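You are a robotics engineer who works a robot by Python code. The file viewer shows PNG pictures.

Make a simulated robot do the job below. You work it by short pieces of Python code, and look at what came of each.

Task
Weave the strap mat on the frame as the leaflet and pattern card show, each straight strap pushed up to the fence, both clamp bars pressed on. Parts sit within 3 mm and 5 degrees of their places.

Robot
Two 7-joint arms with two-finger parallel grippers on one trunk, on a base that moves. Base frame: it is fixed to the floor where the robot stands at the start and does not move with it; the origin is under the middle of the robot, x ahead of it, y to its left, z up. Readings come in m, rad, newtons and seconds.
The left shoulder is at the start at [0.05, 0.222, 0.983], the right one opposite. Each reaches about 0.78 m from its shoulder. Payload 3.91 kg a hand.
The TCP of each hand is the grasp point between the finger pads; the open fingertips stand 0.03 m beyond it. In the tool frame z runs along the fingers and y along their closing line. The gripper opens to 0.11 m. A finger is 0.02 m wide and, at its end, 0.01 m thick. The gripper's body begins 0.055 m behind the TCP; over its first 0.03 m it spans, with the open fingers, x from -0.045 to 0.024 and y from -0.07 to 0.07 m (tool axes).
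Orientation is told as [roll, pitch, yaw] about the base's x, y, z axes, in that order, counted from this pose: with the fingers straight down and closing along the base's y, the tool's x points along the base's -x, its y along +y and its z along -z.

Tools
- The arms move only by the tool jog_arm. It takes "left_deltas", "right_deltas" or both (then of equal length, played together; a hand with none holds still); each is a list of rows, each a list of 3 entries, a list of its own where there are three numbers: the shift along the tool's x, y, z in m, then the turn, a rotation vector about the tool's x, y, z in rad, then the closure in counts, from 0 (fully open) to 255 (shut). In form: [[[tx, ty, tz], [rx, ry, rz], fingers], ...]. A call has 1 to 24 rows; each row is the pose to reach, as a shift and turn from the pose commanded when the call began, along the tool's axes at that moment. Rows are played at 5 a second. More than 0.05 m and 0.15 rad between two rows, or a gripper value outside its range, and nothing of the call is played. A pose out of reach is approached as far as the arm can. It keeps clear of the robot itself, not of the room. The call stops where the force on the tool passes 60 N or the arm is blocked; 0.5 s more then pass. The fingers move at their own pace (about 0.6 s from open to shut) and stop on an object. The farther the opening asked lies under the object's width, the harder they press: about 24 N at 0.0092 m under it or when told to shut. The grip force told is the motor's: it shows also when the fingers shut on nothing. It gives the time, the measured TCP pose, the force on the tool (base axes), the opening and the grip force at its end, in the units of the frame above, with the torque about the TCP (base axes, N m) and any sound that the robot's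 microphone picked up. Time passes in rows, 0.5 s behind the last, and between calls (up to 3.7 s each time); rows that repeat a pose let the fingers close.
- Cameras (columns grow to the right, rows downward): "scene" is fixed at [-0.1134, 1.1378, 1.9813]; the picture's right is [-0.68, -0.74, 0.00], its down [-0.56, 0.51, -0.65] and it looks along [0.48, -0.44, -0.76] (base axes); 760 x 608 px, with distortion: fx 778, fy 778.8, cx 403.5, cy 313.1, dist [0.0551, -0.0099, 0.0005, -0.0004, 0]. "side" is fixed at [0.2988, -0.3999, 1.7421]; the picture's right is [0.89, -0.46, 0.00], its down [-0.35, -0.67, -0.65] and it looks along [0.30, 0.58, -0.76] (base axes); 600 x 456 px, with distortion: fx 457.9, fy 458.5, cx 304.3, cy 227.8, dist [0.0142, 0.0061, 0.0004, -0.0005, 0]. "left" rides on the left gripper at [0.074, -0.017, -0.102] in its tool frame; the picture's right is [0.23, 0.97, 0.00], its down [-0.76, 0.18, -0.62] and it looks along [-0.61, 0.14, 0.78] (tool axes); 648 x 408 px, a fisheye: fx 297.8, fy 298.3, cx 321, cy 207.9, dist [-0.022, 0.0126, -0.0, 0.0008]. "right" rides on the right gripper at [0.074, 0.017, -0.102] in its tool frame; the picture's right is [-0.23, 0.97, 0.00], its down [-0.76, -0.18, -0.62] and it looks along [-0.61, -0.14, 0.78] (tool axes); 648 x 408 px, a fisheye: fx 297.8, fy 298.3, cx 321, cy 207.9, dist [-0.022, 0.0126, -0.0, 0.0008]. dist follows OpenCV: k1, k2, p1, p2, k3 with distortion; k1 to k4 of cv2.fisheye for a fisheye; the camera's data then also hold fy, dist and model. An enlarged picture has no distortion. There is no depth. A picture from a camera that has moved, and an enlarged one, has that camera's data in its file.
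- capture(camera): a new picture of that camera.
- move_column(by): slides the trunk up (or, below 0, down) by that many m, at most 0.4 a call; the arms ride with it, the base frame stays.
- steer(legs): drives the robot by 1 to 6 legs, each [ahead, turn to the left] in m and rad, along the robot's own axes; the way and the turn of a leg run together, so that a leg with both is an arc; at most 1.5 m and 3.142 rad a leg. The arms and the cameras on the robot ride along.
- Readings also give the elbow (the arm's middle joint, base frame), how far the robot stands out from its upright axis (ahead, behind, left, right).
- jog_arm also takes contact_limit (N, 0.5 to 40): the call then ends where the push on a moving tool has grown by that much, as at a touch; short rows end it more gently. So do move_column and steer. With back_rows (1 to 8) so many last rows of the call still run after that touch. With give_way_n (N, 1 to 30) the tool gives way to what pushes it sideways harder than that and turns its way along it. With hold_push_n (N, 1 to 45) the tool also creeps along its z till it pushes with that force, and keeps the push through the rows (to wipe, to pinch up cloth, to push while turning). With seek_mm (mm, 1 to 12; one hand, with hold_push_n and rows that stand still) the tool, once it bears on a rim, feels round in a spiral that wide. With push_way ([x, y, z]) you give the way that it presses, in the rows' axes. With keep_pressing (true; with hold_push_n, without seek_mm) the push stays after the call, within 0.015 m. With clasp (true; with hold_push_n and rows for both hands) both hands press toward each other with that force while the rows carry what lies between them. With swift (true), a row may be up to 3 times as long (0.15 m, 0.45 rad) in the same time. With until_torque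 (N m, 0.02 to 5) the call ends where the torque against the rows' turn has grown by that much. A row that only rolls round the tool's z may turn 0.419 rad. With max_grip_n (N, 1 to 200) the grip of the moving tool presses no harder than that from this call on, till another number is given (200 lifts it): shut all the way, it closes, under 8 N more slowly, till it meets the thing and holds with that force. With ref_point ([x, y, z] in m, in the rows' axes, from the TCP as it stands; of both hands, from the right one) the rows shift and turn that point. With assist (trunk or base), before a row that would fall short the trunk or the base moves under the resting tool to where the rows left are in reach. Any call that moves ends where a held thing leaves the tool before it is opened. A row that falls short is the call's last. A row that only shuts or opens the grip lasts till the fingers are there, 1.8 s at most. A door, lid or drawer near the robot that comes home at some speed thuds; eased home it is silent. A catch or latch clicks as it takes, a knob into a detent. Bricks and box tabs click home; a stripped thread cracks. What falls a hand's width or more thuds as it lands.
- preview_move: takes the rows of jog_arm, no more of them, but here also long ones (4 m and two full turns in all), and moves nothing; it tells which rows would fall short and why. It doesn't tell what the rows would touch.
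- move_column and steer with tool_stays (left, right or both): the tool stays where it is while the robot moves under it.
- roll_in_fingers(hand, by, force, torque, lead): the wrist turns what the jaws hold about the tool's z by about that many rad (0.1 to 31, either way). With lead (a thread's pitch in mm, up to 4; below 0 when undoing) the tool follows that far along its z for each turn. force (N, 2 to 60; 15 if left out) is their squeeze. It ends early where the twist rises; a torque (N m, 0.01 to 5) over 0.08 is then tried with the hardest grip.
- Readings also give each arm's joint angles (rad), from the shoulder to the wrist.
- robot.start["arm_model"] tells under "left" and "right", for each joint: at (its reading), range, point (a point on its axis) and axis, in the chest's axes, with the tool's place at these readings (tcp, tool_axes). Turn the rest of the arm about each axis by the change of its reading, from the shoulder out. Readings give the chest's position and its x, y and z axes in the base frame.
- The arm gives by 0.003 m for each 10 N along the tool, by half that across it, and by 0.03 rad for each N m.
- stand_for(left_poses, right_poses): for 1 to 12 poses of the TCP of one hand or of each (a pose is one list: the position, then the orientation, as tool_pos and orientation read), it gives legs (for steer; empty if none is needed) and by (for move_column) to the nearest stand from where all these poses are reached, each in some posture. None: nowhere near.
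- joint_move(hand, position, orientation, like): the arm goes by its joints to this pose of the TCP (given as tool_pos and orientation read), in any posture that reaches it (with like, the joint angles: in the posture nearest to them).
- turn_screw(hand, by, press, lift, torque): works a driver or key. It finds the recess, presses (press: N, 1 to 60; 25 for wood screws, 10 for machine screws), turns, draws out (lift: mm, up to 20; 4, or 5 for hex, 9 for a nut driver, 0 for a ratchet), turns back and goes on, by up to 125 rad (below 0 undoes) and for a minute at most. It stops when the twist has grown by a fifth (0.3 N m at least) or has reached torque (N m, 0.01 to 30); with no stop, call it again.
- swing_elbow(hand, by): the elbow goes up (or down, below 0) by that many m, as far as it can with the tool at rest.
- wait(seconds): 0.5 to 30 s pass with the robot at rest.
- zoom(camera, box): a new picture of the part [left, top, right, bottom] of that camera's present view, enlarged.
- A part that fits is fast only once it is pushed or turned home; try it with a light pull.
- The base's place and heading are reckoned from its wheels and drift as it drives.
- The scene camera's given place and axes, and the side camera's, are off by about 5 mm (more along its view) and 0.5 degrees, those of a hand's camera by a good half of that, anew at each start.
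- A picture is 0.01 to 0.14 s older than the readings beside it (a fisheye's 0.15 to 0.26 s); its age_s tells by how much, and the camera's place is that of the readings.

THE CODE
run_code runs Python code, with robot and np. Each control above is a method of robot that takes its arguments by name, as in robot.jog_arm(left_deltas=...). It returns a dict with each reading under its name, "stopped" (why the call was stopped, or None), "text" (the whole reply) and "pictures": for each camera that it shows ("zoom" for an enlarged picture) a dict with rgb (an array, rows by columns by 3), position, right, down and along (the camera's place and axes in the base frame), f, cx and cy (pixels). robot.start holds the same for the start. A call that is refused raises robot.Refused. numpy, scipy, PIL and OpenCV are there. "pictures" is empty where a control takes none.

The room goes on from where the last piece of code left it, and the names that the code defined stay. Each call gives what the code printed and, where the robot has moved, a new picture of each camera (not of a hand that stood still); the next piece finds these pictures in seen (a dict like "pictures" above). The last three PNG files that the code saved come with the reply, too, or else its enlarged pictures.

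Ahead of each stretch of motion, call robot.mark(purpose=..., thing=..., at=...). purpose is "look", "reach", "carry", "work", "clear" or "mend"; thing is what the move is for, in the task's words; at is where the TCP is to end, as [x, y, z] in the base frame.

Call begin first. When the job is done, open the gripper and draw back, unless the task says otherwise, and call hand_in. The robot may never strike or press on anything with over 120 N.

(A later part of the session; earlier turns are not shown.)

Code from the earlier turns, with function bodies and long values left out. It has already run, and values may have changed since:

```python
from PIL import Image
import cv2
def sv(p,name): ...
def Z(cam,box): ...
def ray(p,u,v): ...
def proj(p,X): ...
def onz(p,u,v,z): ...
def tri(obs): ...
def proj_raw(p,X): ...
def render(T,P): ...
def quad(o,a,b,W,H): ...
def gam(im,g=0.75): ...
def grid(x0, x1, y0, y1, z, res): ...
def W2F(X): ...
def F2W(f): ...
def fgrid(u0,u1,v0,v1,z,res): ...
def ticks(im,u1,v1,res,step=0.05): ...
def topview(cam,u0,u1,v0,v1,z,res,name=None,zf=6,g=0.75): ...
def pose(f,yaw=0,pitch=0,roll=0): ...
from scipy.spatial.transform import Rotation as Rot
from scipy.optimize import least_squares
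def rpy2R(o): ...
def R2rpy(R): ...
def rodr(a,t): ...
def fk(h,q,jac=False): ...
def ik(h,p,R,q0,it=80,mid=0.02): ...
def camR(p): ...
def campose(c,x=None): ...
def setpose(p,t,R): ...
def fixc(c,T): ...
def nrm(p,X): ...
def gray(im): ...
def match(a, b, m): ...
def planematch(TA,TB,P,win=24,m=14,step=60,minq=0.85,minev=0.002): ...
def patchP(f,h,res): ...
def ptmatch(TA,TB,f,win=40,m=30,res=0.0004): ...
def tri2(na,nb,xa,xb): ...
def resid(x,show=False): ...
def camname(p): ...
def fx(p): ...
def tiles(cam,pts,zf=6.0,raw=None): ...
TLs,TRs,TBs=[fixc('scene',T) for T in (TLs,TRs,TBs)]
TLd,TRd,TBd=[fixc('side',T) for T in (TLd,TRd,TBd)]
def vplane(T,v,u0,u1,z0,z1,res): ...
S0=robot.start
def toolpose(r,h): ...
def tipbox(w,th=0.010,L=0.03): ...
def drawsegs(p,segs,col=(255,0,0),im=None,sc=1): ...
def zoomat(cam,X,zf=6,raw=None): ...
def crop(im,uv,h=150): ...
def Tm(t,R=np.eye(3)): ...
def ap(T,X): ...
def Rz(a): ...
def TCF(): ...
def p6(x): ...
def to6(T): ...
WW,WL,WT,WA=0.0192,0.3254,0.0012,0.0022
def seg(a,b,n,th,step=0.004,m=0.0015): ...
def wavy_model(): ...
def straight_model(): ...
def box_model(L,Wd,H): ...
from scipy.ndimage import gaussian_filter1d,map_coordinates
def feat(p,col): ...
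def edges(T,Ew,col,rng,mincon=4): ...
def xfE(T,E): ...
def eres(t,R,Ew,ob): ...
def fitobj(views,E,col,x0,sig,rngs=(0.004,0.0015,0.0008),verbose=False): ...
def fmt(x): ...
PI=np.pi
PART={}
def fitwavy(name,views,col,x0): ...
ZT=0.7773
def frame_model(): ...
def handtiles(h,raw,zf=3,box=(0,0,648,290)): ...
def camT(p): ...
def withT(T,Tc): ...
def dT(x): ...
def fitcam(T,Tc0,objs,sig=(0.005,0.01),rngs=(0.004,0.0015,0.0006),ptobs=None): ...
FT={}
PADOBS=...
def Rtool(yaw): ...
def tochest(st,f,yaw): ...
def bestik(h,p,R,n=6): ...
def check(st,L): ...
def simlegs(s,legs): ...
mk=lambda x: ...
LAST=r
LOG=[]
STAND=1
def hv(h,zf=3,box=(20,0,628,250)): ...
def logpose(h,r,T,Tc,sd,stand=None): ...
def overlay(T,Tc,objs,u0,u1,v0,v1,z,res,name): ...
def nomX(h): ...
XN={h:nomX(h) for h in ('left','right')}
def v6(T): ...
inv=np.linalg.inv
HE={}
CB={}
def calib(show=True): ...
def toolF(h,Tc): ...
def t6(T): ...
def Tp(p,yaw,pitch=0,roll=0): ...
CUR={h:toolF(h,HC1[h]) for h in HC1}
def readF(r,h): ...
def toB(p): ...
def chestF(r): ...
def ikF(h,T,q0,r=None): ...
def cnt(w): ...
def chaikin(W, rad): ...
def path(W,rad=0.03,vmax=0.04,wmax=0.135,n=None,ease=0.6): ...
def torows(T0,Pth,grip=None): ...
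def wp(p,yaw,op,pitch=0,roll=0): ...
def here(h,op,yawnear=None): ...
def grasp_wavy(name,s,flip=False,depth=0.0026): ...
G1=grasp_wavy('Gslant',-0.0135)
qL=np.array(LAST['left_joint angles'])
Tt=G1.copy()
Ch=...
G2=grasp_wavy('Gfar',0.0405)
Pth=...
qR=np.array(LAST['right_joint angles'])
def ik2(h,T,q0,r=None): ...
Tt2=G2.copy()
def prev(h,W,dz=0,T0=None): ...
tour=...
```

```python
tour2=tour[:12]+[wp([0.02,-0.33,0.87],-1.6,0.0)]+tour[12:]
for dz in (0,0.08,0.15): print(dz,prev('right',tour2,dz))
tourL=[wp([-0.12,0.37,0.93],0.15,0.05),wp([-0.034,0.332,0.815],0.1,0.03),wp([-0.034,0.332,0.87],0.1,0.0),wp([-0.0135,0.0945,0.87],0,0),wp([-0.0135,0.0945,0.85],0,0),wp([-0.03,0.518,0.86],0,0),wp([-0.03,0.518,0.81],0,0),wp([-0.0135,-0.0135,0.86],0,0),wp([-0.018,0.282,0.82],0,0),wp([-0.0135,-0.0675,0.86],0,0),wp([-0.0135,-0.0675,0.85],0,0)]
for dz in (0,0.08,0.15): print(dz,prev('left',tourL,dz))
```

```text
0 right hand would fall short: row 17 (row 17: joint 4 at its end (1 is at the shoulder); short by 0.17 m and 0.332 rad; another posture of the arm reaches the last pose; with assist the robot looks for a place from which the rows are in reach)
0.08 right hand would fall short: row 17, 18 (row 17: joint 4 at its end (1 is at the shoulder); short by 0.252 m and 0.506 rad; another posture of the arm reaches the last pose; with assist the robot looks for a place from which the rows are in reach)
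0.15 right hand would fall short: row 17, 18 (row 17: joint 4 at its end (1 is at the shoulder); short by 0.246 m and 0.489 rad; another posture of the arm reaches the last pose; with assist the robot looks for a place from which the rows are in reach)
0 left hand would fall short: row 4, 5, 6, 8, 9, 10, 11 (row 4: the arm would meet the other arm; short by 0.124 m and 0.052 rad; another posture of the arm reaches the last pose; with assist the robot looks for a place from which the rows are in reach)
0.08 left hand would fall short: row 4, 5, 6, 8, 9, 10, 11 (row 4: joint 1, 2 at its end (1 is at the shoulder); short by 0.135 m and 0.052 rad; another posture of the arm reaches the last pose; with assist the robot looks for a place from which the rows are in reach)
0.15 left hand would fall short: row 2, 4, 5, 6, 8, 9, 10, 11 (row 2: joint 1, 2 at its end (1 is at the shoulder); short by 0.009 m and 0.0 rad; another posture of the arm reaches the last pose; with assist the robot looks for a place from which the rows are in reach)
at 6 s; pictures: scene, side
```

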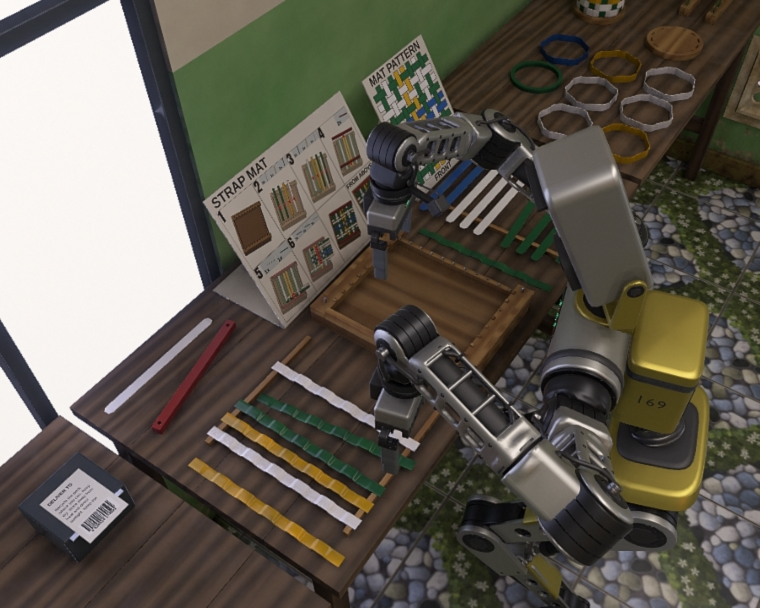

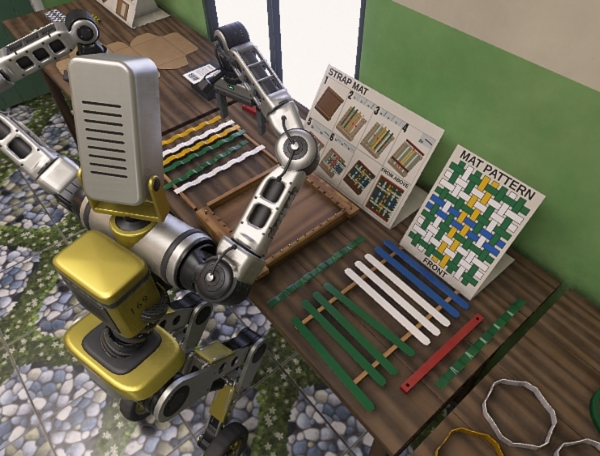

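```python
def short(r,hs=('left','right')):
    print('t',r['time'],'stopped',r['stopped'],'| sound:',[l for l in r['text'].split('\n') if any(k in l.lower() for k in ('sound','click','thud','short','heard'))])
    for h in hs: print(' ',h,fmt(t6(readF(r,h))),'F',r[h+'_contact_force'],'open',r[h+'_opening'],'grip',r[h+'_grip_force'],'q',np.round(r[h+'_joint angles'],2))
OPEN={'left':0.11,'right':0.11}
def jog(L=None,R=None,show=True,**kw):
    """L,R: absolute paths in frame coords"""
    global LAST
    P={h:np.array(p) for h,p in (('left',L),('right',R)) if p is not None}
    n=max(len(p) for p in P.values())
    for h in P: P[h]=np.vstack([P[h]]+[P[h][-1:]]*(n-len(P[h])))
    chunks=np.array_split(np.arange(n),int(np.ceil(n/24)))
    for c in chunks:
        r=robot.jog_arm(**{h+'_deltas':torows(CUR[h],P[h][c]) for h in P},**kw); LAST=r
        for h in P:
            w=P[h][c[-1]]; CUR[h]=Tm(w[:3],rpy2R(w[3:6])); OPEN[h]=w[6]
        if r['stopped'] or 'short' in r['text']:
            print(r['text'])
            for h in P: CUR[h]=readF(r,h)
            break
    if show: short(r,list(P))
    return r
def wT(T,op,dz=0,yawnear=0):
    x=t6(T); x[2]+=dz; x[5]+=2*PI*round((yawnear-x[5])/(2*PI)); return np.r_[x,op]
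robot.mark(purpose='reach',thing='green wavy strap',at=toB(G1[:3,3]))
TB=inv(CB[STAND])@TCF()@Tt
r=robot.joint_move(hand='left',position=[float(a) for a in TB[:3,3]],orientation=[float(a) for a in R2rpy(TB[:3,:3])],like=[1.91,0.86,-1.65,1.75,1.85,-1.74,0.74]); LAST=r; short(r)
CUR['left']=Tt.copy()
PR=path([here('right',0.11),wp([-0.02,-0.15,0.93],-0.7,0.08),wp([0.03,-0.40,0.885],-1.9,0.055),wT(G2,0.036,0.06,-PI),wT(G2,0.032,0.02,-PI)],rad=[0.15,0.15,0.04],vmax=0.047,wmax=0.145)
PL=path([here('left',0.11),wT(G1,0.032,0.035),wT(G1,0.030,0.018)],n=8)
print(len(PR)); print(prev('right',PR[len(PR)%2^1::2]))
```

```text
t 10.1 stopped None | sound: []
  left u -33.7 v 333.0 z 903.9  rpy(mrad) 2.0 39.0 106.6 F [-0.1, 0.8, 0.7] open 0.1097 grip 0.1 q [ 1.87  0.86 -1.59  1.75  1.83 -1.77  0.75]
  right u -6.4 v 117.8 z 1076.8  rpy(mrad) 2.0 -1.0 262.6 F [-0.1, -0.3, -0.4] open 0.11 grip 0.0 q [ 2.1   0.08 -1.33  1.17 -1.15  2.01 -1.89]
26
every row is in reach
at 10 s; pictures: scene, left, side
```

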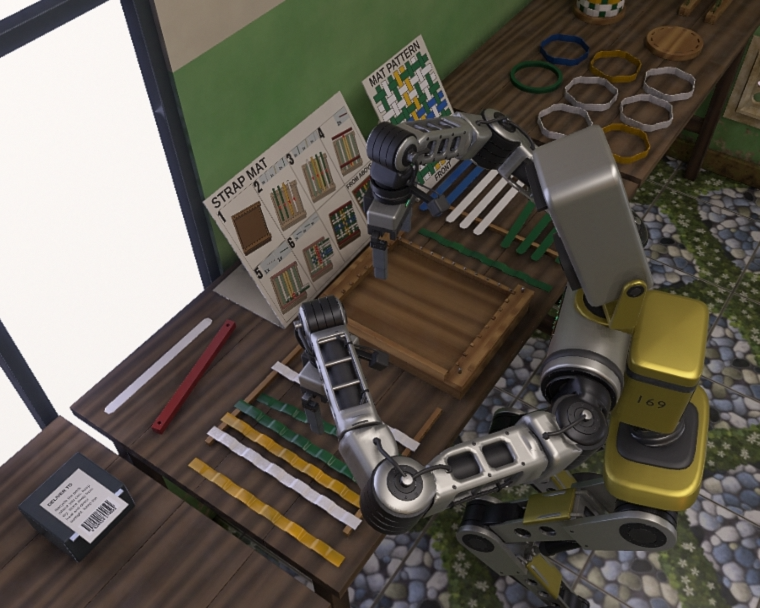

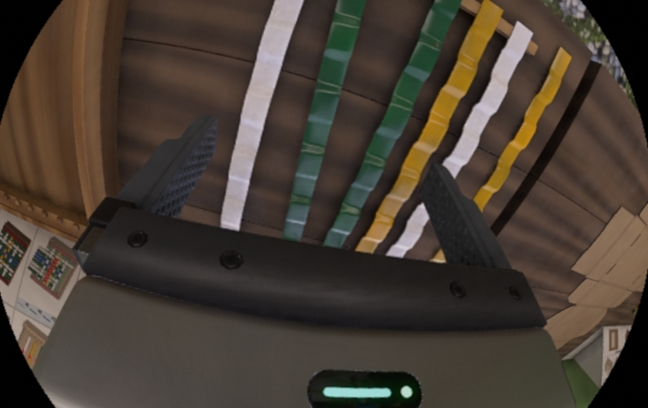

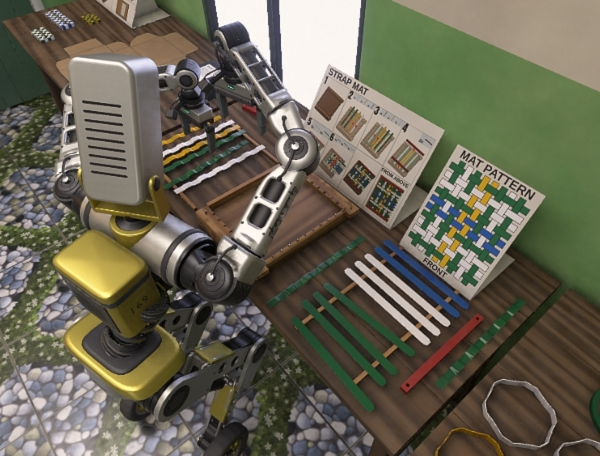

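```python
for T,vs in ((TLs,(0.21,0.25)),(TLd,(0.21,0.25)),(TLs,(0.48,0.50)),(TLd,(0.475,0.49)),(TRs,(-0.235,-0.215)),(TRd,(-0.235,-0.215)),(TRs,(-0.50,-0.48)),(TRd,(-0.60,-0.57)),(TBs,(0.25,0.3)),(TRd,(-0.57,-0.54))):
    o=[]
    for u0 in (-0.052,0.104,0.26):
        P=fgrid(u0-0.008,u0+0.008,*vs,ZT,0.0001); g=gaussian_filter1d(gray(render(T,P)).mean(1),3); k=g.argmin(); o.append(round((u0+0.008-k*0.0001)*1e3,2) if g.min()>0 and np.median(g)-g.min()>10 else None)
    print(vs,o)
import inspect
_edges=edges
def linefeat(p):
    if '_fL' not in p: p['_fL']=np.asarray(p['rgb']).astype(np.float32).mean(2)
def edges(T,Ew,col,rng,mincon=4):
    if col!='L': return _edges(T,Ew,col,rng,mincon)
    out=[]; cam=T[0]['position']; Q=Ew[:,:3]; done=np.zeros(len(Q),bool)
    for p in T:
        uv=proj(p,Q); H,W=p['rgb'].shape[:2]; m=np.minimum(np.minimum(uv[:,0],W-1-uv[:,0]),np.minimum(uv[:,1],H-1-uv[:,1])); dep=(Q-cam)@p['along']
        for i in np.where((m>25)&~done&(dep>0.02)&(np.linalg.norm(Q-cam,axis=1)<0.45))[0]:
            done[i]=True; t2=proj(p,Q[i]+Ew[i,3:6]*1e-3)-uv[i]; t2/=np.linalg.norm(t2); n2=np.array([-t2[1],t2[0]]); ppm=p['f']/dep[i]
            r=max(3,rng*ppm); sg=max(0.8,0.0003*ppm); s=np.arange(-np.ceil(r+4*sg),np.ceil(r+4*sg)+.01,0.5); w=np.linspace(-1,1,5)*0.001*ppm
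            q=uv[i]+s[:,None,None]*n2+w[None,:,None]*t2; pr=map_coordinates(feat(p,'K'),[q[...,1],q[...,0]],order=1,mode='nearest').mean(1)
            g=gaussian_filter1d(pr,sg*6,mode='nearest')-gaussian_filter1d(pr,sg*2,mode='nearest'); gg=np.where(np.abs(s)<=r,g,-1); k=gg.argmax()
            if gg[k]<3 or g[k-1]>g[k] or g[k+1]>g[k]: continue
            e=uv[i]+s[k]*n2; out.append((i,0,(e[0]-p['cx'])/p['f'],(e[1]-p['cy'])/p['f'],n2[0],n2[1],gg[k]))
    return np.array(out,float).reshape(-1,7)
_feat=feat
def feat(p,col): return _feat(p,'K' if col=='L' else col)
```

```text
(0.21, 0.25) [np.float64(-49.9), np.float64(104.6), np.float64(259.2)]
(0.21, 0.25) [np.float64(-49.7), np.float64(104.8), None]
(0.48, 0.5) [np.float64(-49.7), np.float64(104.8), None]
(0.475, 0.49) [np.float64(-57.2), np.float64(105.1), np.float64(252.0)]
(-0.235, -0.215) [np.float64(-50.1), np.float64(104.2), np.float64(266.7)]
(-0.235, -0.215) [np.float64(-50.2), np.float64(104.3), np.float64(258.9)]
(-0.5, -0.48) [np.float64(-50.5), np.float64(112.0), np.float64(258.7)]
(-0.6, -0.57) [np.float64(-50.6), np.float64(104.0), None]
(0.25, 0.3) [None, np.float64(104.6), np.float64(259.1)]
(-0.57, -0.54) [np.float64(-50.6), np.float64(104.0), np.float64(258.5)]
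at 10 s; pictures: none, as the robot has not moved
```

```python
PART['planks']=dict(x=np.zeros(6),col='L',E=np.vstack([seg((u0+0.0008*va,va,ZT),(u0+0.0008*vb,vb,ZT),(1,0,0),0,step=0.005) for u0 in (-0.0500,0.1045,0.2590) for va,vb in ((0.17,0.55),(-0.61,-0.15))]))
def see(h,objs,zf=3,box=(20,0,628,250),rngs=(0.004,0.002,0.001,0.0005),log=True,T0=None,upd=True,sig=(0.003,0.006)):
    T=hv(h,zf,box); Tc0=TCF()@(readF(LAST,h) if T0 is None else T0)@HE[h]
    Tc,st,sd=fitcam(T,Tc0,[PART[k] for k in objs],rngs=rngs,sig=sig)
    Tt=toolF(h,Tc); print(h,'seen',fmt(t6(Tt)),'| vs cmd',np.round(v6(inv(CUR[h])@Tt)*1e3,1),'sd',np.round(sd,2)); print('   ',dict(zip(objs,st)))
    if log: logpose(h,LAST,T,Tc,sd*2)
    if upd: CUR[h]=Tt
    return T,Tc
RACKL=['Wodd','Weven','Yeven','Grack','Gslant','Yodd']
T,Tc=see('left',RACKL+['planks','frame'])
PL=path([here('left',0.11),wT(G1,0.034,0.035),wT(G1,0.030,0.018)],n=8)
robot.mark(purpose='reach',thing='green wavy straps',at=toB(G2[:3,3]))
jog(R=PR[:14]); jog(L=PL,R=PR[14:])
TL_,TcL=see('left',RACKL+['planks'])
TR_,TcR=see('right',['Gfar','barR','B1','B2','W1','W2','W3','planks'])
```

```text
left seen u -34.2 v 331.2 z 906.2  rpy(mrad) -1.8 40.3 102.2 | vs cmd [ 0.2 -0.8 -0.6  1.6  4.2 -1. ] sd [0.03 0.06 0.03 0.23 0.12 0.07]
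    {'Wodd': (93, 93), 'Weven': (67, 75), 'Yeven': (83, 89), 'Grack': (84, 85), 'Gslant': (97, 97), 'Yodd': (63, 69), 'planks': (70, 79), 'frame': (20, 28)}
t 13.7 stopped None | sound: []
  right u 18.8 v -336.3 z 895.6  rpy(mrad) 0.0 3.0 -1611.4 F [0.7, -0.3, -0.4] open 0.061 grip 0.0 q [ 2.22  1.62 -1.82  1.99 -1.43  1.94 -0.87]
t 16.7 stopped None | sound: []
  left u -32.5 v 334.5 z 833.5  rpy(mrad) 2.0 34.0 100.6 F [0.6, 0.5, -0.2] open 0.0309 grip 0.0 q [ 1.73  0.9  -1.64  1.82  1.7  -1.62  0.76]
  right u 88.1 v -585.8 z 828.7  rpy(mrad) 1.0 -4.0 -3132.4 F [-0.9, 0.0, 0.0] open 0.0318 grip 0.2 q [ 1.94  1.52 -1.82  0.93 -1.63  1.68 -0.34]
left seen u -33.5 v 334.0 z 834.1  rpy(mrad) 3.3 36.2 98.1 | vs cmd [-0.8  1.9 -0.5 -3.7  0.1  3.1] sd [0.04 0.05 0.04 0.27 0.2  0.14]
    {'Wodd': (68, 68), 'Weven': (64, 69), 'Yeven': (59, 62), 'Grack': (46, 52), 'Gslant': (65, 65), 'Yodd': (57, 71), 'planks': (50, 53)}
right seen u 87.8 v -585.3 z 829.8  rpy(mrad) -0.9 1.7 -3127.3 | vs cmd [-0.5 -0.7  0.5  1.3  1.7 -1.6] sd [0.05 0.06 0.05 0.28 0.23 0.14]
    {'Gfar': (73, 75), 'barR': (0, 5), 'B1': (97, 103), 'B2': (105, 105), 'W1': (87, 120), 'W2': (70, 120), 'W3': (75, 106), 'planks': (14, 38)}
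at 17 s; pictures: scene, right, left, side, 308_zoom.png, 309_zoom.png, 310_zoom.png
```

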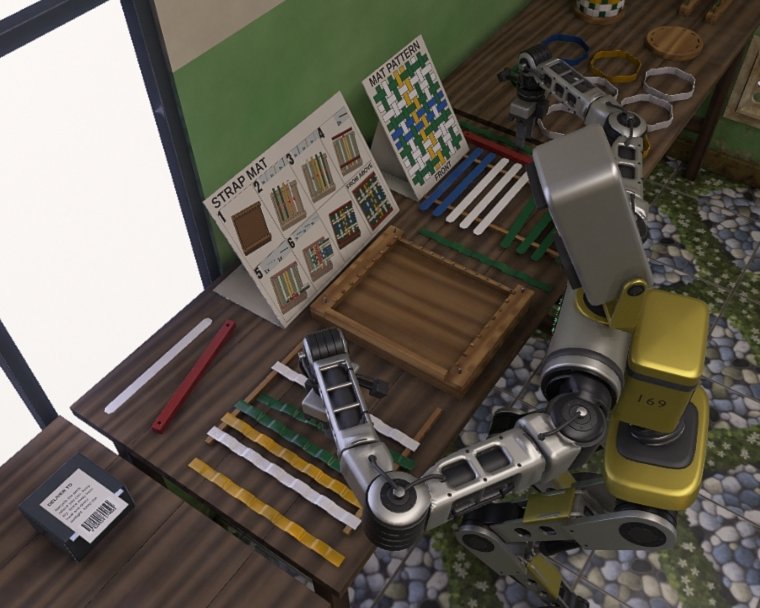

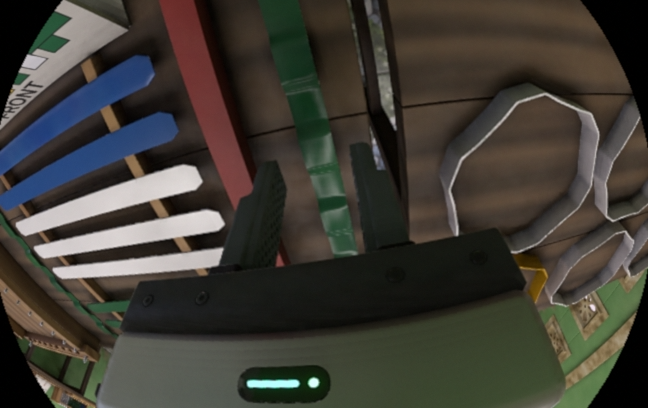

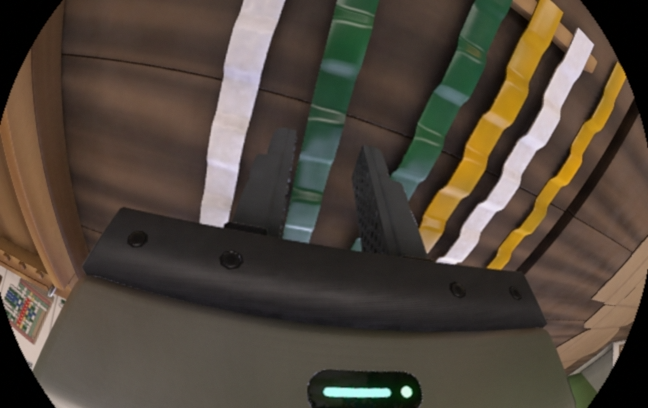

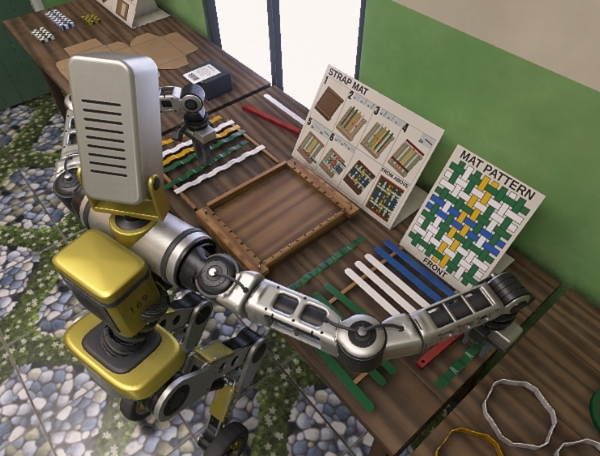

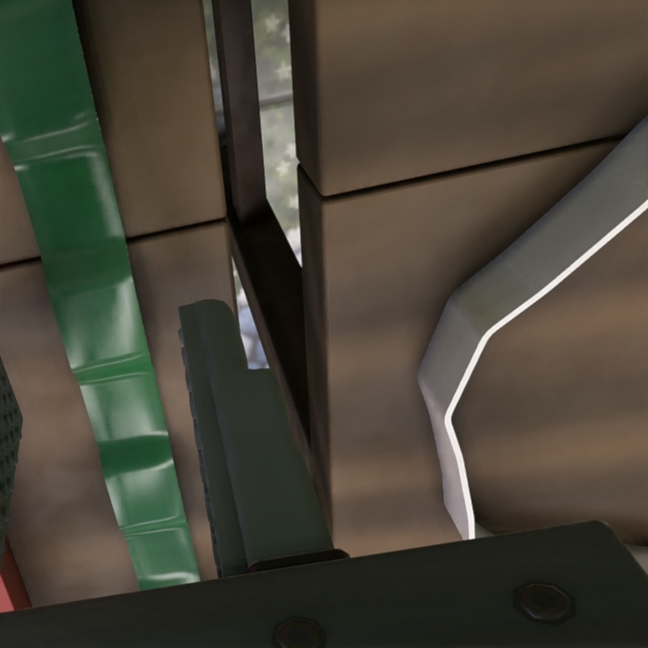

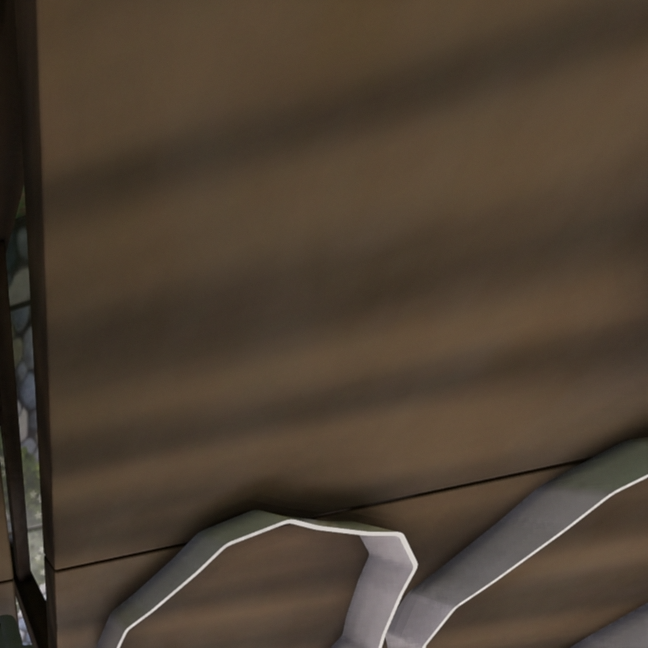

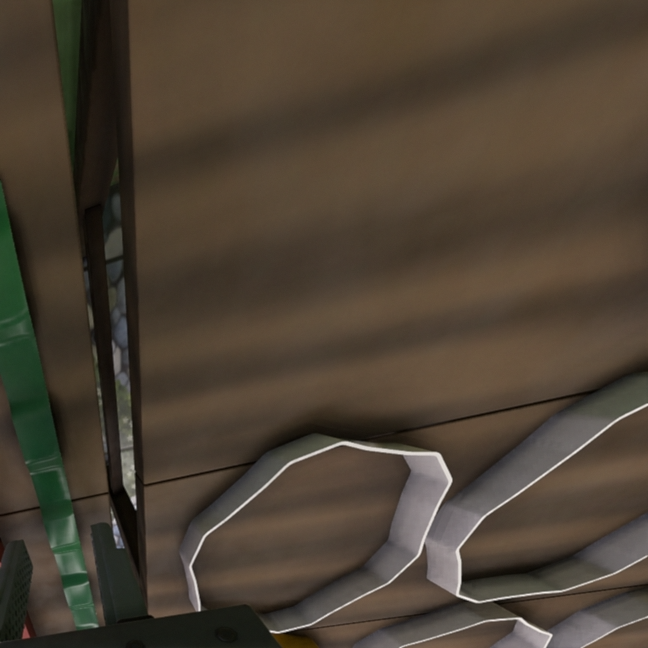

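```python
def handzoom(h,Xt,zf=8):
    """zoom of the hand camera at a point given in tool coords; returns picture with its pose in TOOL coords"""
    raw=setpose(S0['pictures'][h],HE[h][:3,3],HE[h][:3,:3]); p=zoomat(h,Xt,zf,raw); return setpose(p,HE[h][:3,3],HE[h][:3,:3])
rows=[]
for h in ('left','right'):
    w=LAST[h+'_opening']; row=[]
    for s_ in (-1,1):
        p=handzoom(h,[0,s_*(w/2+0.001),0.03],8); FT[h,s_,1]=p; im=gam(np.array(p['rgb']),0.5)
        for sx in (1,-1):
            uv=proj(p,[sx*0.0096,s_*(w/2+0.0005),0.03]); cv2.circle(im,(int(uv[0]),int(uv[1])),2,(255,0,0),-1); print(h,s_,sx,uv)
        row.append(im)
    Image.fromarray(np.hstack(row)).save('a.png' if h=='left' else 'b.png')
row=[]
for h,cam in (('left','side'),('left','scene'),('right','scene'),('right','side')):
    Tw=TCF()@CUR[h]; X=ap(Tw,[0,0,0.025]); p=zoomat(cam,X); im=drawsegs(p,ap(Tw,tipbox(LAST[h+'_opening']+0.001,L=0.008)),sc=3); row.append(crop(im,proj(p,X)*3,250))
Image.fromarray(np.vstack([np.hstack(row[:2]),np.hstack(row[2:])])).save('c.png')
```

```text
left -1 1 [370.0935 192.1119]
left -1 -1 [318.1031 462.308 ]
left 1 1 [353.0885 199.2574]
left 1 -1 [264.0163 453.6416]
right -1 1 [294.5284 207.2723]
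right -1 -1 [376.8503 438.9803]
right 1 1 [283.4134 208.7499]
right 1 -1 [332.2709 454.1641]
at 17 s; pictures: a.png, b.png, c.png
```

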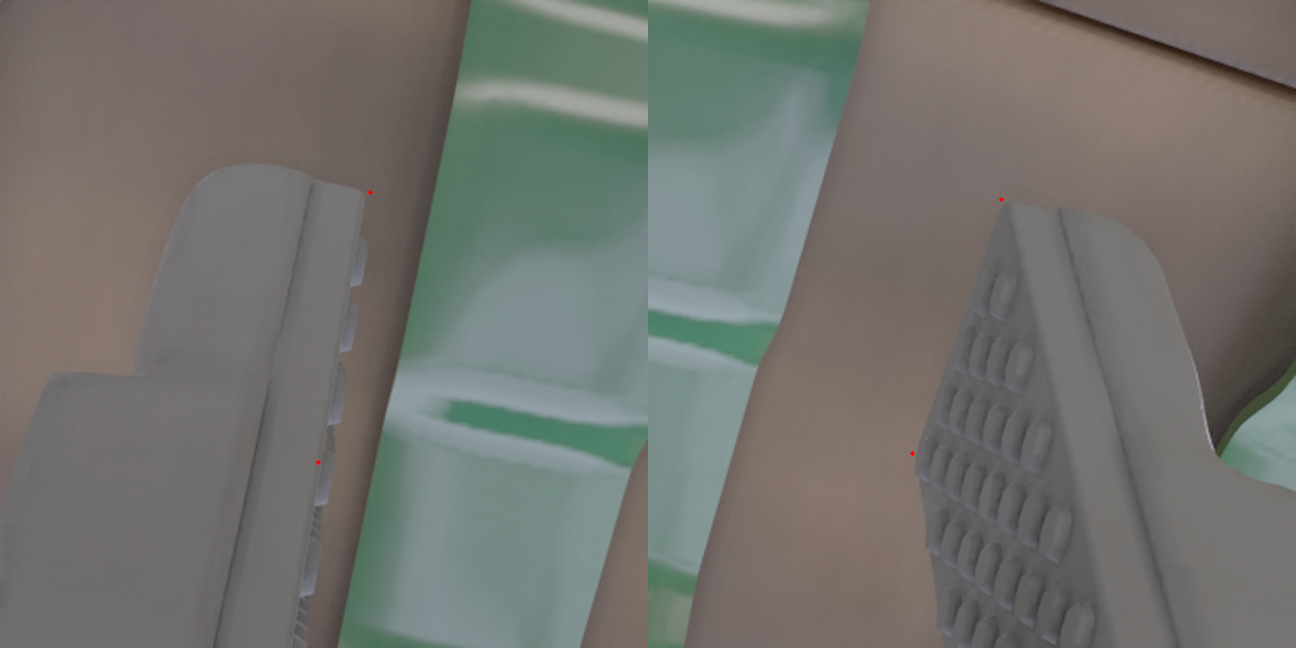

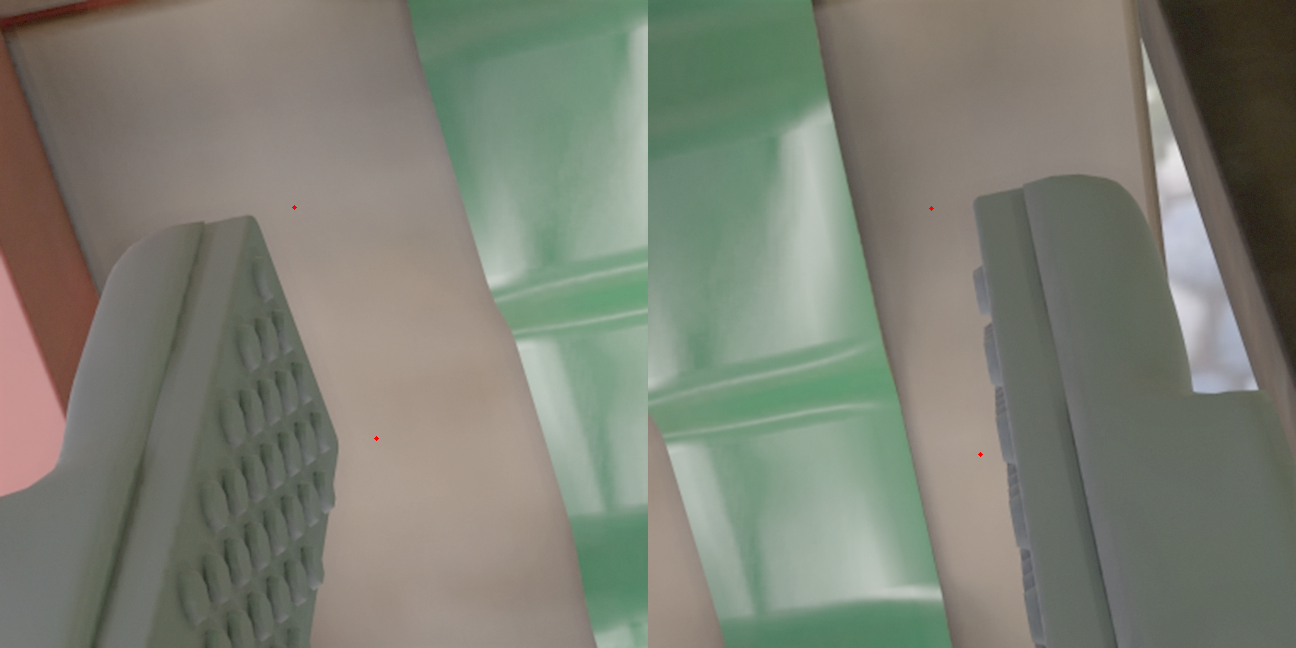

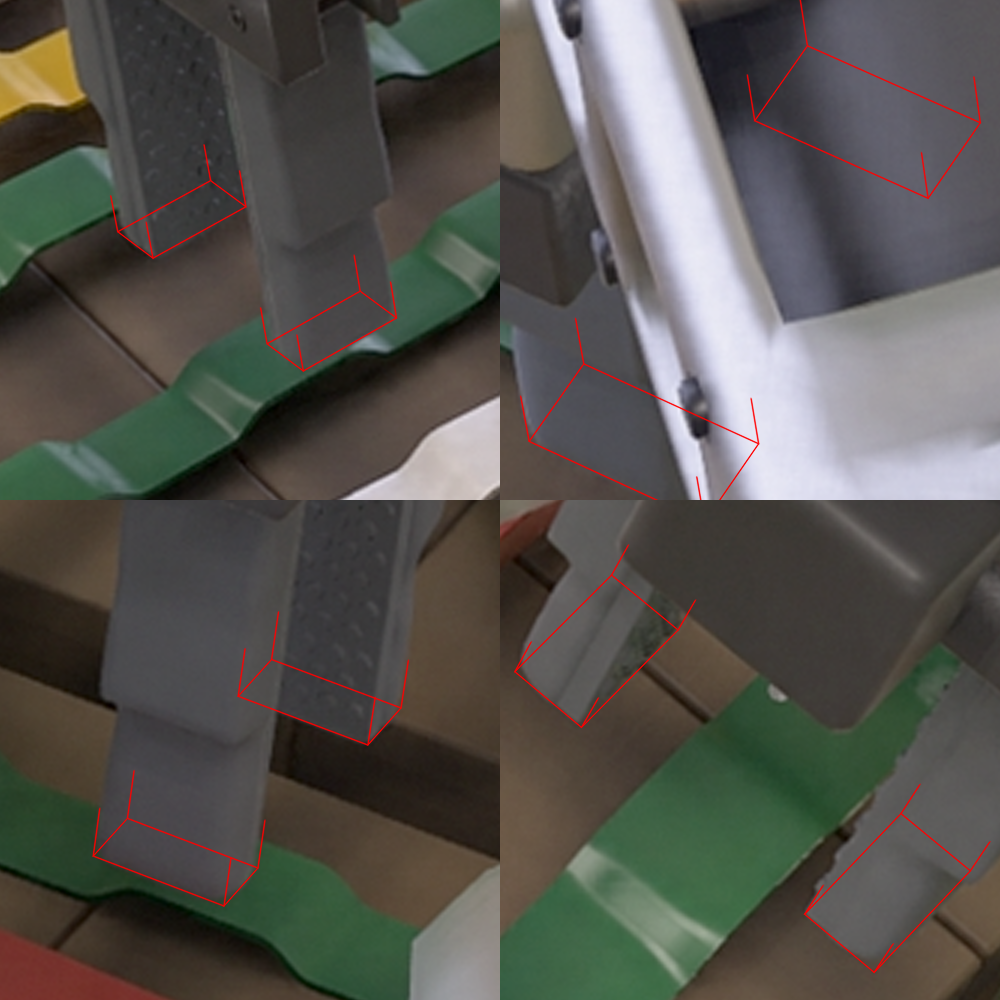

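```python
LAST=robot.wait(seconds=0.5); short(LAST)
TL_,TcL=see('left',RACKL+['planks'])
TR_,TcR=see('right',['Gfar','B1','B2','W1','W2','W3','planks'])
for h in ('left','right'):
    w=LAST[h+'_opening']; row=[]
    for s_ in (-1,1):
        p=handzoom(h,[0,s_*(w/2+0.001),0.03],8); FT[h,s_,1]=p; im=gam(np.array(p['rgb']),0.5)
        for sx in (1,-1):
            uv=proj(p,[sx*0.0096,s_*(w/2+0.0005),0.03]); cv2.circle(im,(int(uv[0]),int(uv[1])),2,(255,0,0),-1); print(h,s_,sx,uv)
        row.append(im)
    Image.fromarray(np.hstack(row)).save('a.png' if h=='left' else 'b.png')
```

```text
t 17.2 stopped None | sound: []
  left u -32.4 v 334.4 z 833.6  rpy(mrad) 3.0 34.0 98.6 F [0.3, -0.4, -0.8] open 0.0309 grip 0.1 q [ 1.73  0.9  -1.64  1.82  1.7  -1.63  0.76]
  right u 88.2 v -585.7 z 828.9  rpy(mrad) 1.0 -2.0 -3130.4 F [-1.2, 0.2, -0.2] open 0.0318 grip 0.1 q [ 1.94  1.52 -1.82  0.93 -1.63  1.68 -0.34]
left seen u -33.4 v 334.0 z 834.4  rpy(mrad) 3.4 35.9 98.3 | vs cmd [-0.1  0.  -0.3 -0.1 -0.4 -0.2] sd [0.04 0.05 0.04 0.26 0.2  0.14]
    {'Wodd': (68, 68), 'Weven': (64, 69), 'Yeven': (60, 62), 'Grack': (46, 51), 'Gslant': (62, 62), 'Yodd': (57, 71), 'planks': (50, 52)}
right seen u 87.4 v -585.3 z 830.6  rpy(mrad) -0.6 1.8 -3129.9 | vs cmd [-0.3 -0.  -0.9 -0.3  0.1  2.6] sd [0.05 0.06 0.05 0.28 0.22 0.14]
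    {'Gfar': (74, 75), 'B1': (100, 104), 'B2': (106, 106), 'W1': (85, 120), 'W2': (69, 120), 'W3': (78, 108), 'planks': (12, 38)}
left -1 1 [370.0935 192.1119]
left -1 -1 [318.1031 462.308 ]
left 1 1 [353.0885 199.2574]
left 1 -1 [264.0163 453.6416]
right -1 1 [294.5284 207.2723]
right -1 -1 [376.8503 438.9803]
right 1 1 [283.4134 208.7499]
right 1 -1 [332.2709 454.1641]
at 17 s; pictures: scene, side, a.png, b.png
```

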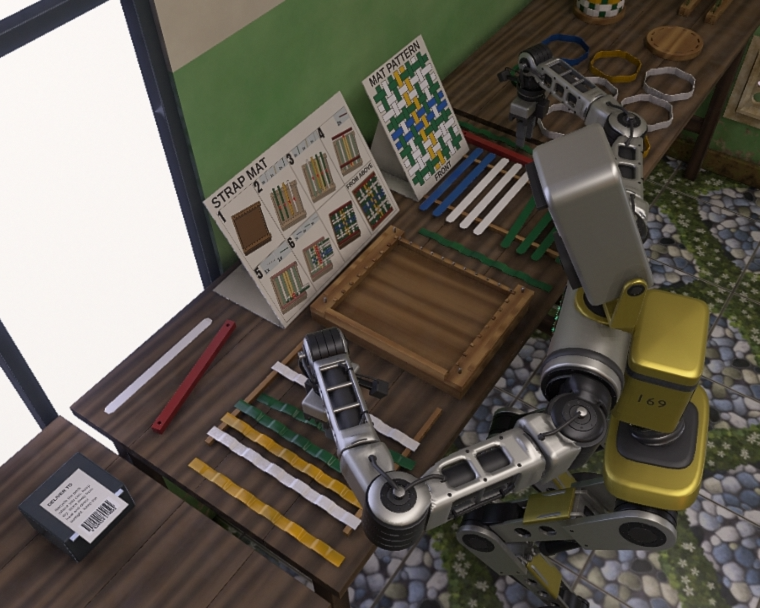

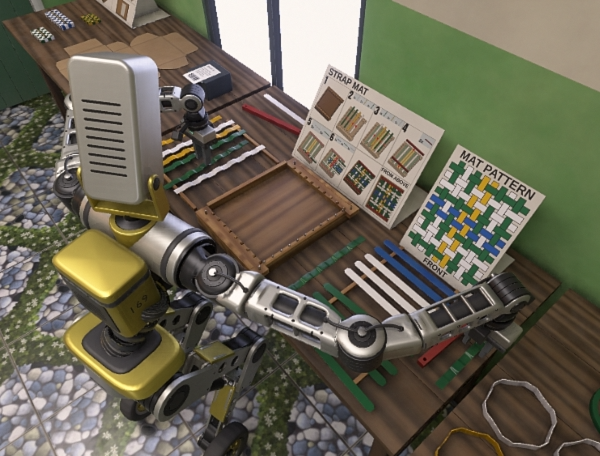

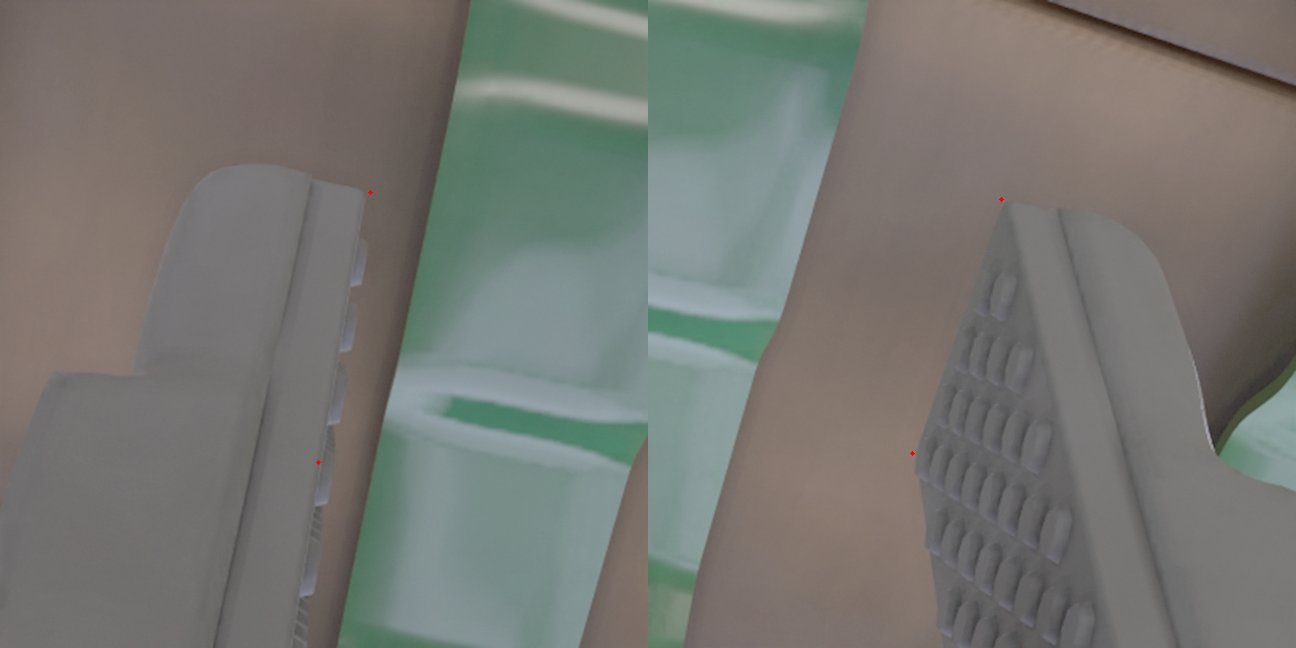

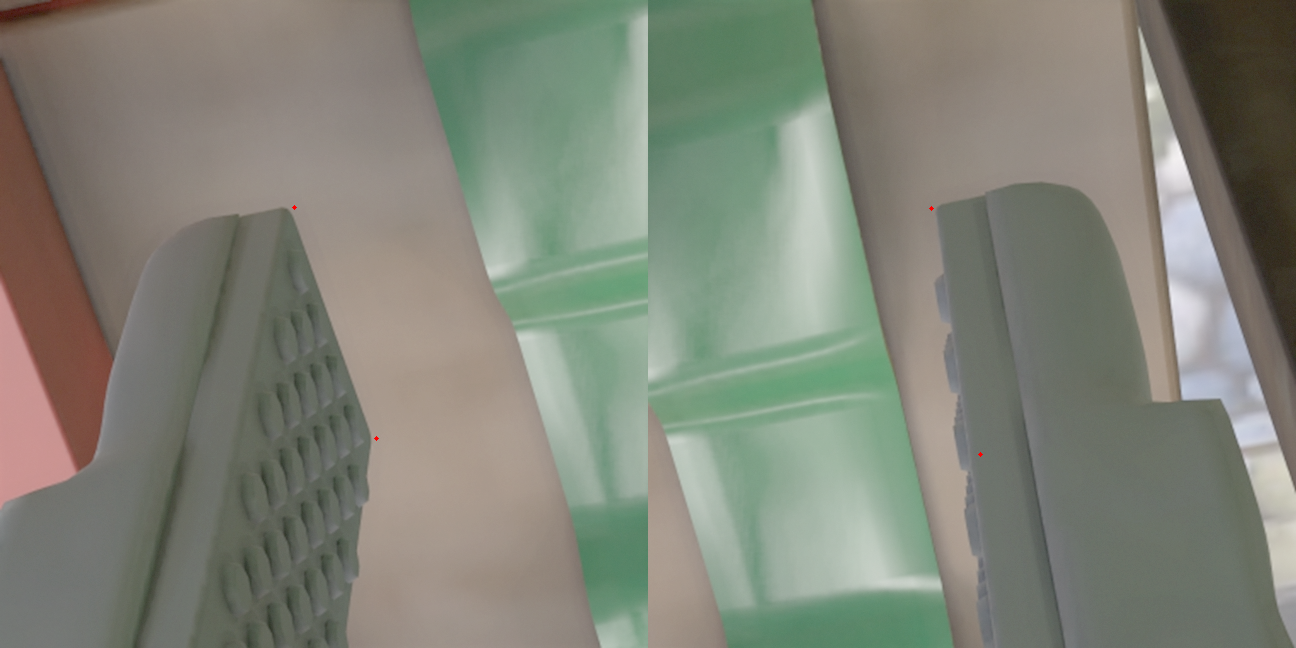

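```python
print([(l['h'],l['stand']) for l in LOG])
del LOG[5:7]
PADOBS['left']=[o for o in PADOBS['left'] if not(o[2]==-1 and o[3]==-1)]+[(FT['left',-1,1],0.0309,-1,1,365,190),(FT['left',1,1],0.0309,1,1,359,201),(FT['left',1,1],0.0309,1,-1,268,456)]
PADOBS['right']=[o for o in PADOBS['right'] if not(o[2]==1 and o[3]==-1)]+[(FT['right',-1,1],0.0318,-1,1,289,207),(FT['right',-1,1],0.0318,-1,-1,371,440),(FT['right',1,1],0.0318,1,1,289,206)]
calib(2)
CUR['left']=toolF('left',TcL);CUR['right']=toolF('right',TcR)
def padsegs(w,dl=0.00085,hw=0.0096,L=0.01):
    s=[]
    for sy in (1,-1):
        y=sy*(w/2+dl); s+= [((-hw,y,.03),(hw,y,.03)),((-hw,y,.03),(-hw,y,.03-L)),((hw,y,.03),(hw,y,.03-L))]
    return np.array(s)
row=[]
for h,cam,sy in (('left','side',1),('right','scene',1),('right','side',-1)):
    Tw=TCF()@CUR[h]; X=ap(Tw,[0,sy*0.016,0.028]); p=zoomat(cam,X); a=drawsegs(p,[],sc=5); b=drawsegs(p,ap(Tw,padsegs(LAST[h+'_opening'])),sc=5); row.append(np.vstack([crop(a,proj(p,X)*5,220),crop(b,proj(p,X)*5,220)]))
    print(h,fmt(t6(CUR[h])))
Image.fromarray(np.hstack(row)).save('c.png')
```

```text
[('left', 0), ('right', 0), ('left', 1), ('right', 1), ('left', 1), ('left', 1), ('right', 1), ('left', 1), ('right', 1)]
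left 0 [ 0.3 -0.2 -0.7 -0.4  0.9 -0.1]
left 0 [ 0.3  0.3 -0.9 -0.3 -0.1  1.4]
right 0 [-0.7 -0.6  1.6 -1.4 -0.2 -1.4]
right 0 [-0.   0.5  0.7 -1.4 -0.9  0.5]
left 1 [-1.6 -0.4 -1.3 -0.2 -2.  -0.5]
left 1 [-0.  -1.9  0.9 -0.2 -1.  -2. ]
right 1 [-0.7  0.5  0.5 -0.  -1.2  1.2]
right 1 [-1.   0.8  0.8 -0.1 -0.6 -0.6]
left 1 [ 0.  -1.5 -1.8  3.4  0.6  3.6]
left 1 [ 0.5 -0.2  0.2  1.8 -0.2  0.8]
left 1 [ 0.2 -0.1 -0.2 -0.6  1.2 -0.5]
left 1 [ 0.6 -0.6 -0.2 -0.4  0.3 -0.7]
right 1 [-0.7 -0.7 -1.4  1.1  3.1 -1. ]
right 1 [-0.3 -3.2  1.   3.2  1.3  0.4]
left 0.1097 -1 1 [0.14 0.  ]
left 0.1097 1 1 [ 0.05 -0.03]
left 0.1097 1 -1 [-0.16  0.01]
left 0.0309 -1 1 [-0.01  0.07]
left 0.0309 1 1 [-0.04 -0.03]
left 0.0309 1 -1 [ 0.05 -0.02]
right 0.11 -1 1 [-0.14  0.02]
right 0.11 -1 -1 [-0.08 -0.03]
right 0.11 1 1 [0.12 0.  ]
right 0.0318 -1 1 [ 0.01 -0.01]
right 0.0318 -1 -1 [ 0.09 -0.01]
right 0.0318 1 1 [-0.01  0.01]
{'left': array([  68.5746,  -17.8496, -101.1028]), 'right': array([  79.1137,   20.2918, -105.9752])} pad 0.9874431979663973 9.726360239794092 CB [-3.5857 -0.0656  6.8846  2.0176 -2.9517  8.013   4.0329]
sd [0.12 0.12 0.38 0.55 0.67 0.69 0.14 0.14 0.39 0.72 0.8  0.74 0.08 0.05 0.46 0.61 0.54 1.04 0.35 0.4  0.71]
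left u -32.8 v 334.2 z 833.1  rpy(mrad) 3.6 35.2 98.6
right u 86.9 v -585.2 z 829.6  rpy(mrad) -0.1 1.1 -3129.9
right u 86.9 v -585.2 z 829.6  rpy(mrad) -0.1 1.1 -3129.9
at 17 s; pictures: c.png
```

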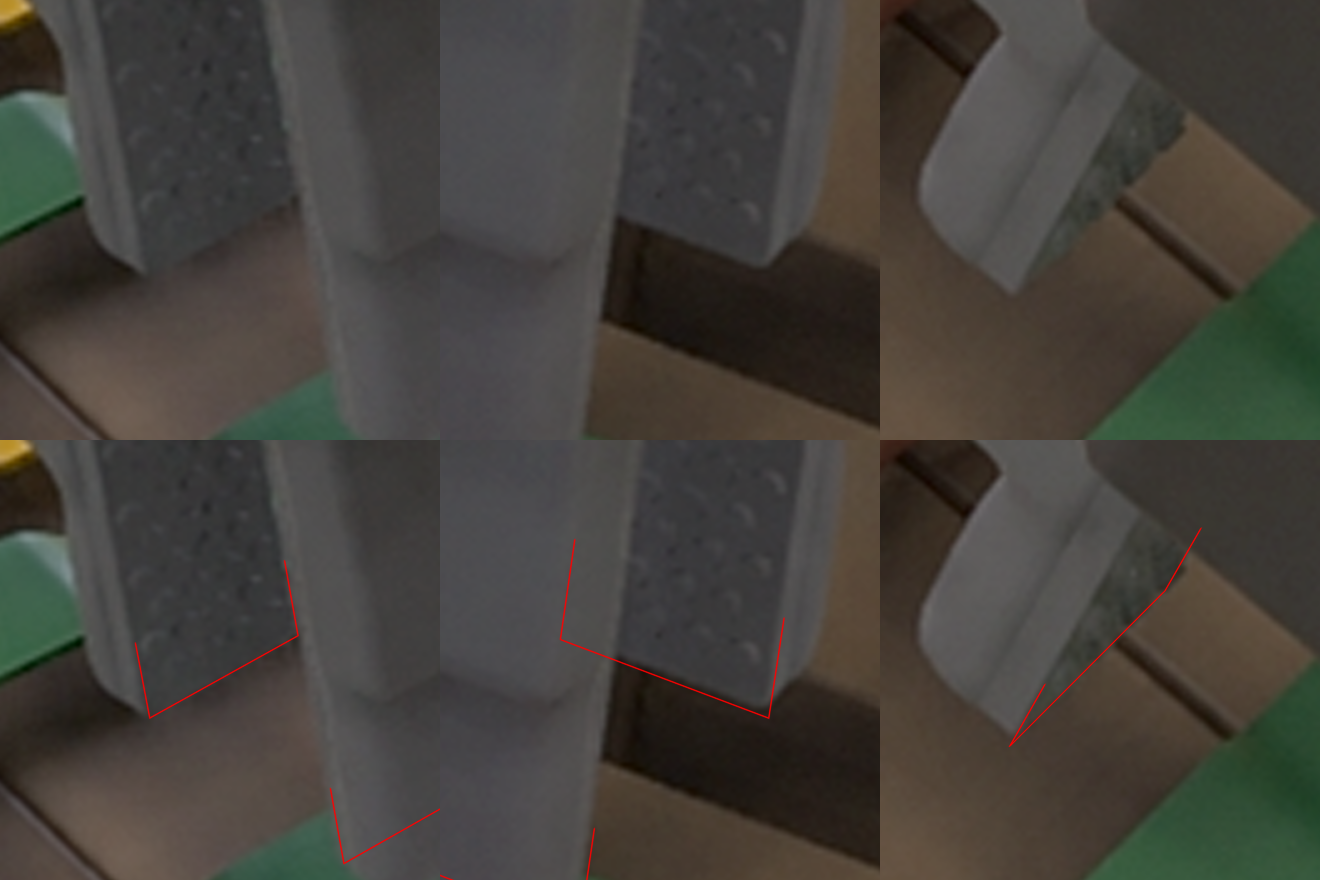

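```python
import re
def calib(show=True):
    stands=sorted(set(l['stand'] for l in LOG)); n=len(stands)
    def un(x):
        X={'left':XN['left']@dT(x[:6]),'right':XN['right']@dT(x[6:12])}
        cb={s:Tm([0.4,0.4,0])@Tm([x[15+3*i],x[16+3*i],x[14]],Rz(x[17+3*i]))@Tm([-0.4,-0.4,0]) for i,s in enumerate(stands)}
        return X,cb,x[12],x[13]
    def f(x,sh=False):
        X,cb,dl,hw=un(x); r=[x[:3]/0.004,x[3:6]/0.006,x[6:9]/0.004,x[9:12]/0.006,[(dl-0.00078)/0.000005,(hw-0.0096)/0.001]]
        for l in LOG:
            Tt=l['Tc']@inv(X[l['h']])
            for Tr in (l['Tr'],l['Tn']@inv(XN[l['h']])):
                e=v6(inv(cb[l['stand']]@Tr)@Tt); r.append(e/np.r_[np.hypot(1.0,l['sd'][:3]),np.hypot(1.6,l['sd'][3:])]*1e3)
                if sh: print(l['h'],l['stand'],np.round(e*1e3,1))
        for h in PADOBS:
            for p,w,sy,sx,u,v in PADOBS[h]:
                Q=ap(inv(X[h]),[sx*hw,sy*(w/2+dl),0.03]); e=(Q[:2]/Q[2]-[(u-p['cx'])/p['f'],(v-p['cy'])/p['f']])*Q[2]; r.append(e/(0.00008 if w>0.1 else 0.00015))
        return np.concatenate(r)
    s=least_squares(f,np.r_[np.zeros(12),0.00078,0.0096,np.zeros(1+3*n)],x_scale=0.001)
    X,cb,dl,hw=un(s.x); HE.update(X); CB.update(cb)
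    if show: f(s.x,show>1); print({h:X[h][:3,3]*1e3 for h in X},'pad',dl*1e3,hw*1e3,'CB',s.x[14:]*1e3)
calib()
CUR['left']=toolF('left',TcL);CUR['right']=toolF('right',TcR)
def settle():
    global LAST
    LAST=robot.wait(seconds=0.5); return LAST
G1=grasp_wavy('Gslant',-0.0135,depth=0.0032); print(fmt(t6(CUR['left'])),'->',fmt(t6(G1)))
robot.mark(purpose='reach',thing='green wavy strap',at=toB(G1[:3,3]))
jog(L=path([here('left',0.030),wT(G1,0.030,0.008),wT(G1,0.030)],n=4)); settle()
TL_,TcL=see('left',RACKL+['planks'])
p=handzoom('left',[0,0,0.03],4); sv(p,'a.png')
```

```text
{'left': array([  68.272 ,  -17.661 , -100.4681]), 'right': array([  78.8189,   20.309 , -105.609 ])} pad 0.7806748031872073 9.6749238211806 CB [-2.9951 -0.4628  6.882   2.6385 -2.9514  7.9339  4.5234]
u -33.1 v 334.1 z 833.8  rpy(mrad) 3.9 35.2 99.3 -> u -34.1 v 332.0 z 815.0  rpy(mrad) -0.3 36.1 101.2
t 18.4 stopped None | sound: []
  left u -36.1 v 333.1 z 813.4  rpy(mrad) -4.0 30.0 98.6 F [0.5, 0.2, -0.1] open 0.0309 grip 0.1 q [ 1.69  0.9  -1.65  1.83  1.67 -1.58  0.76]
left seen u -34.5 v 331.7 z 814.6  rpy(mrad) -3.8 31.6 99.6 | vs cmd [ 0.4 -0.2  0.4  3.5 -4.6  1.6] sd [0.04 0.05 0.04 0.31 0.25 0.14]
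    {'Wodd': (54, 54), 'Weven': (61, 61), 'Yeven': (59, 61), 'Grack': (42, 50), 'Gslant': (52, 52), 'Yodd': (42, 51), 'planks': (50, 56)}
at 19 s; pictures: scene, left, side, a.png
```

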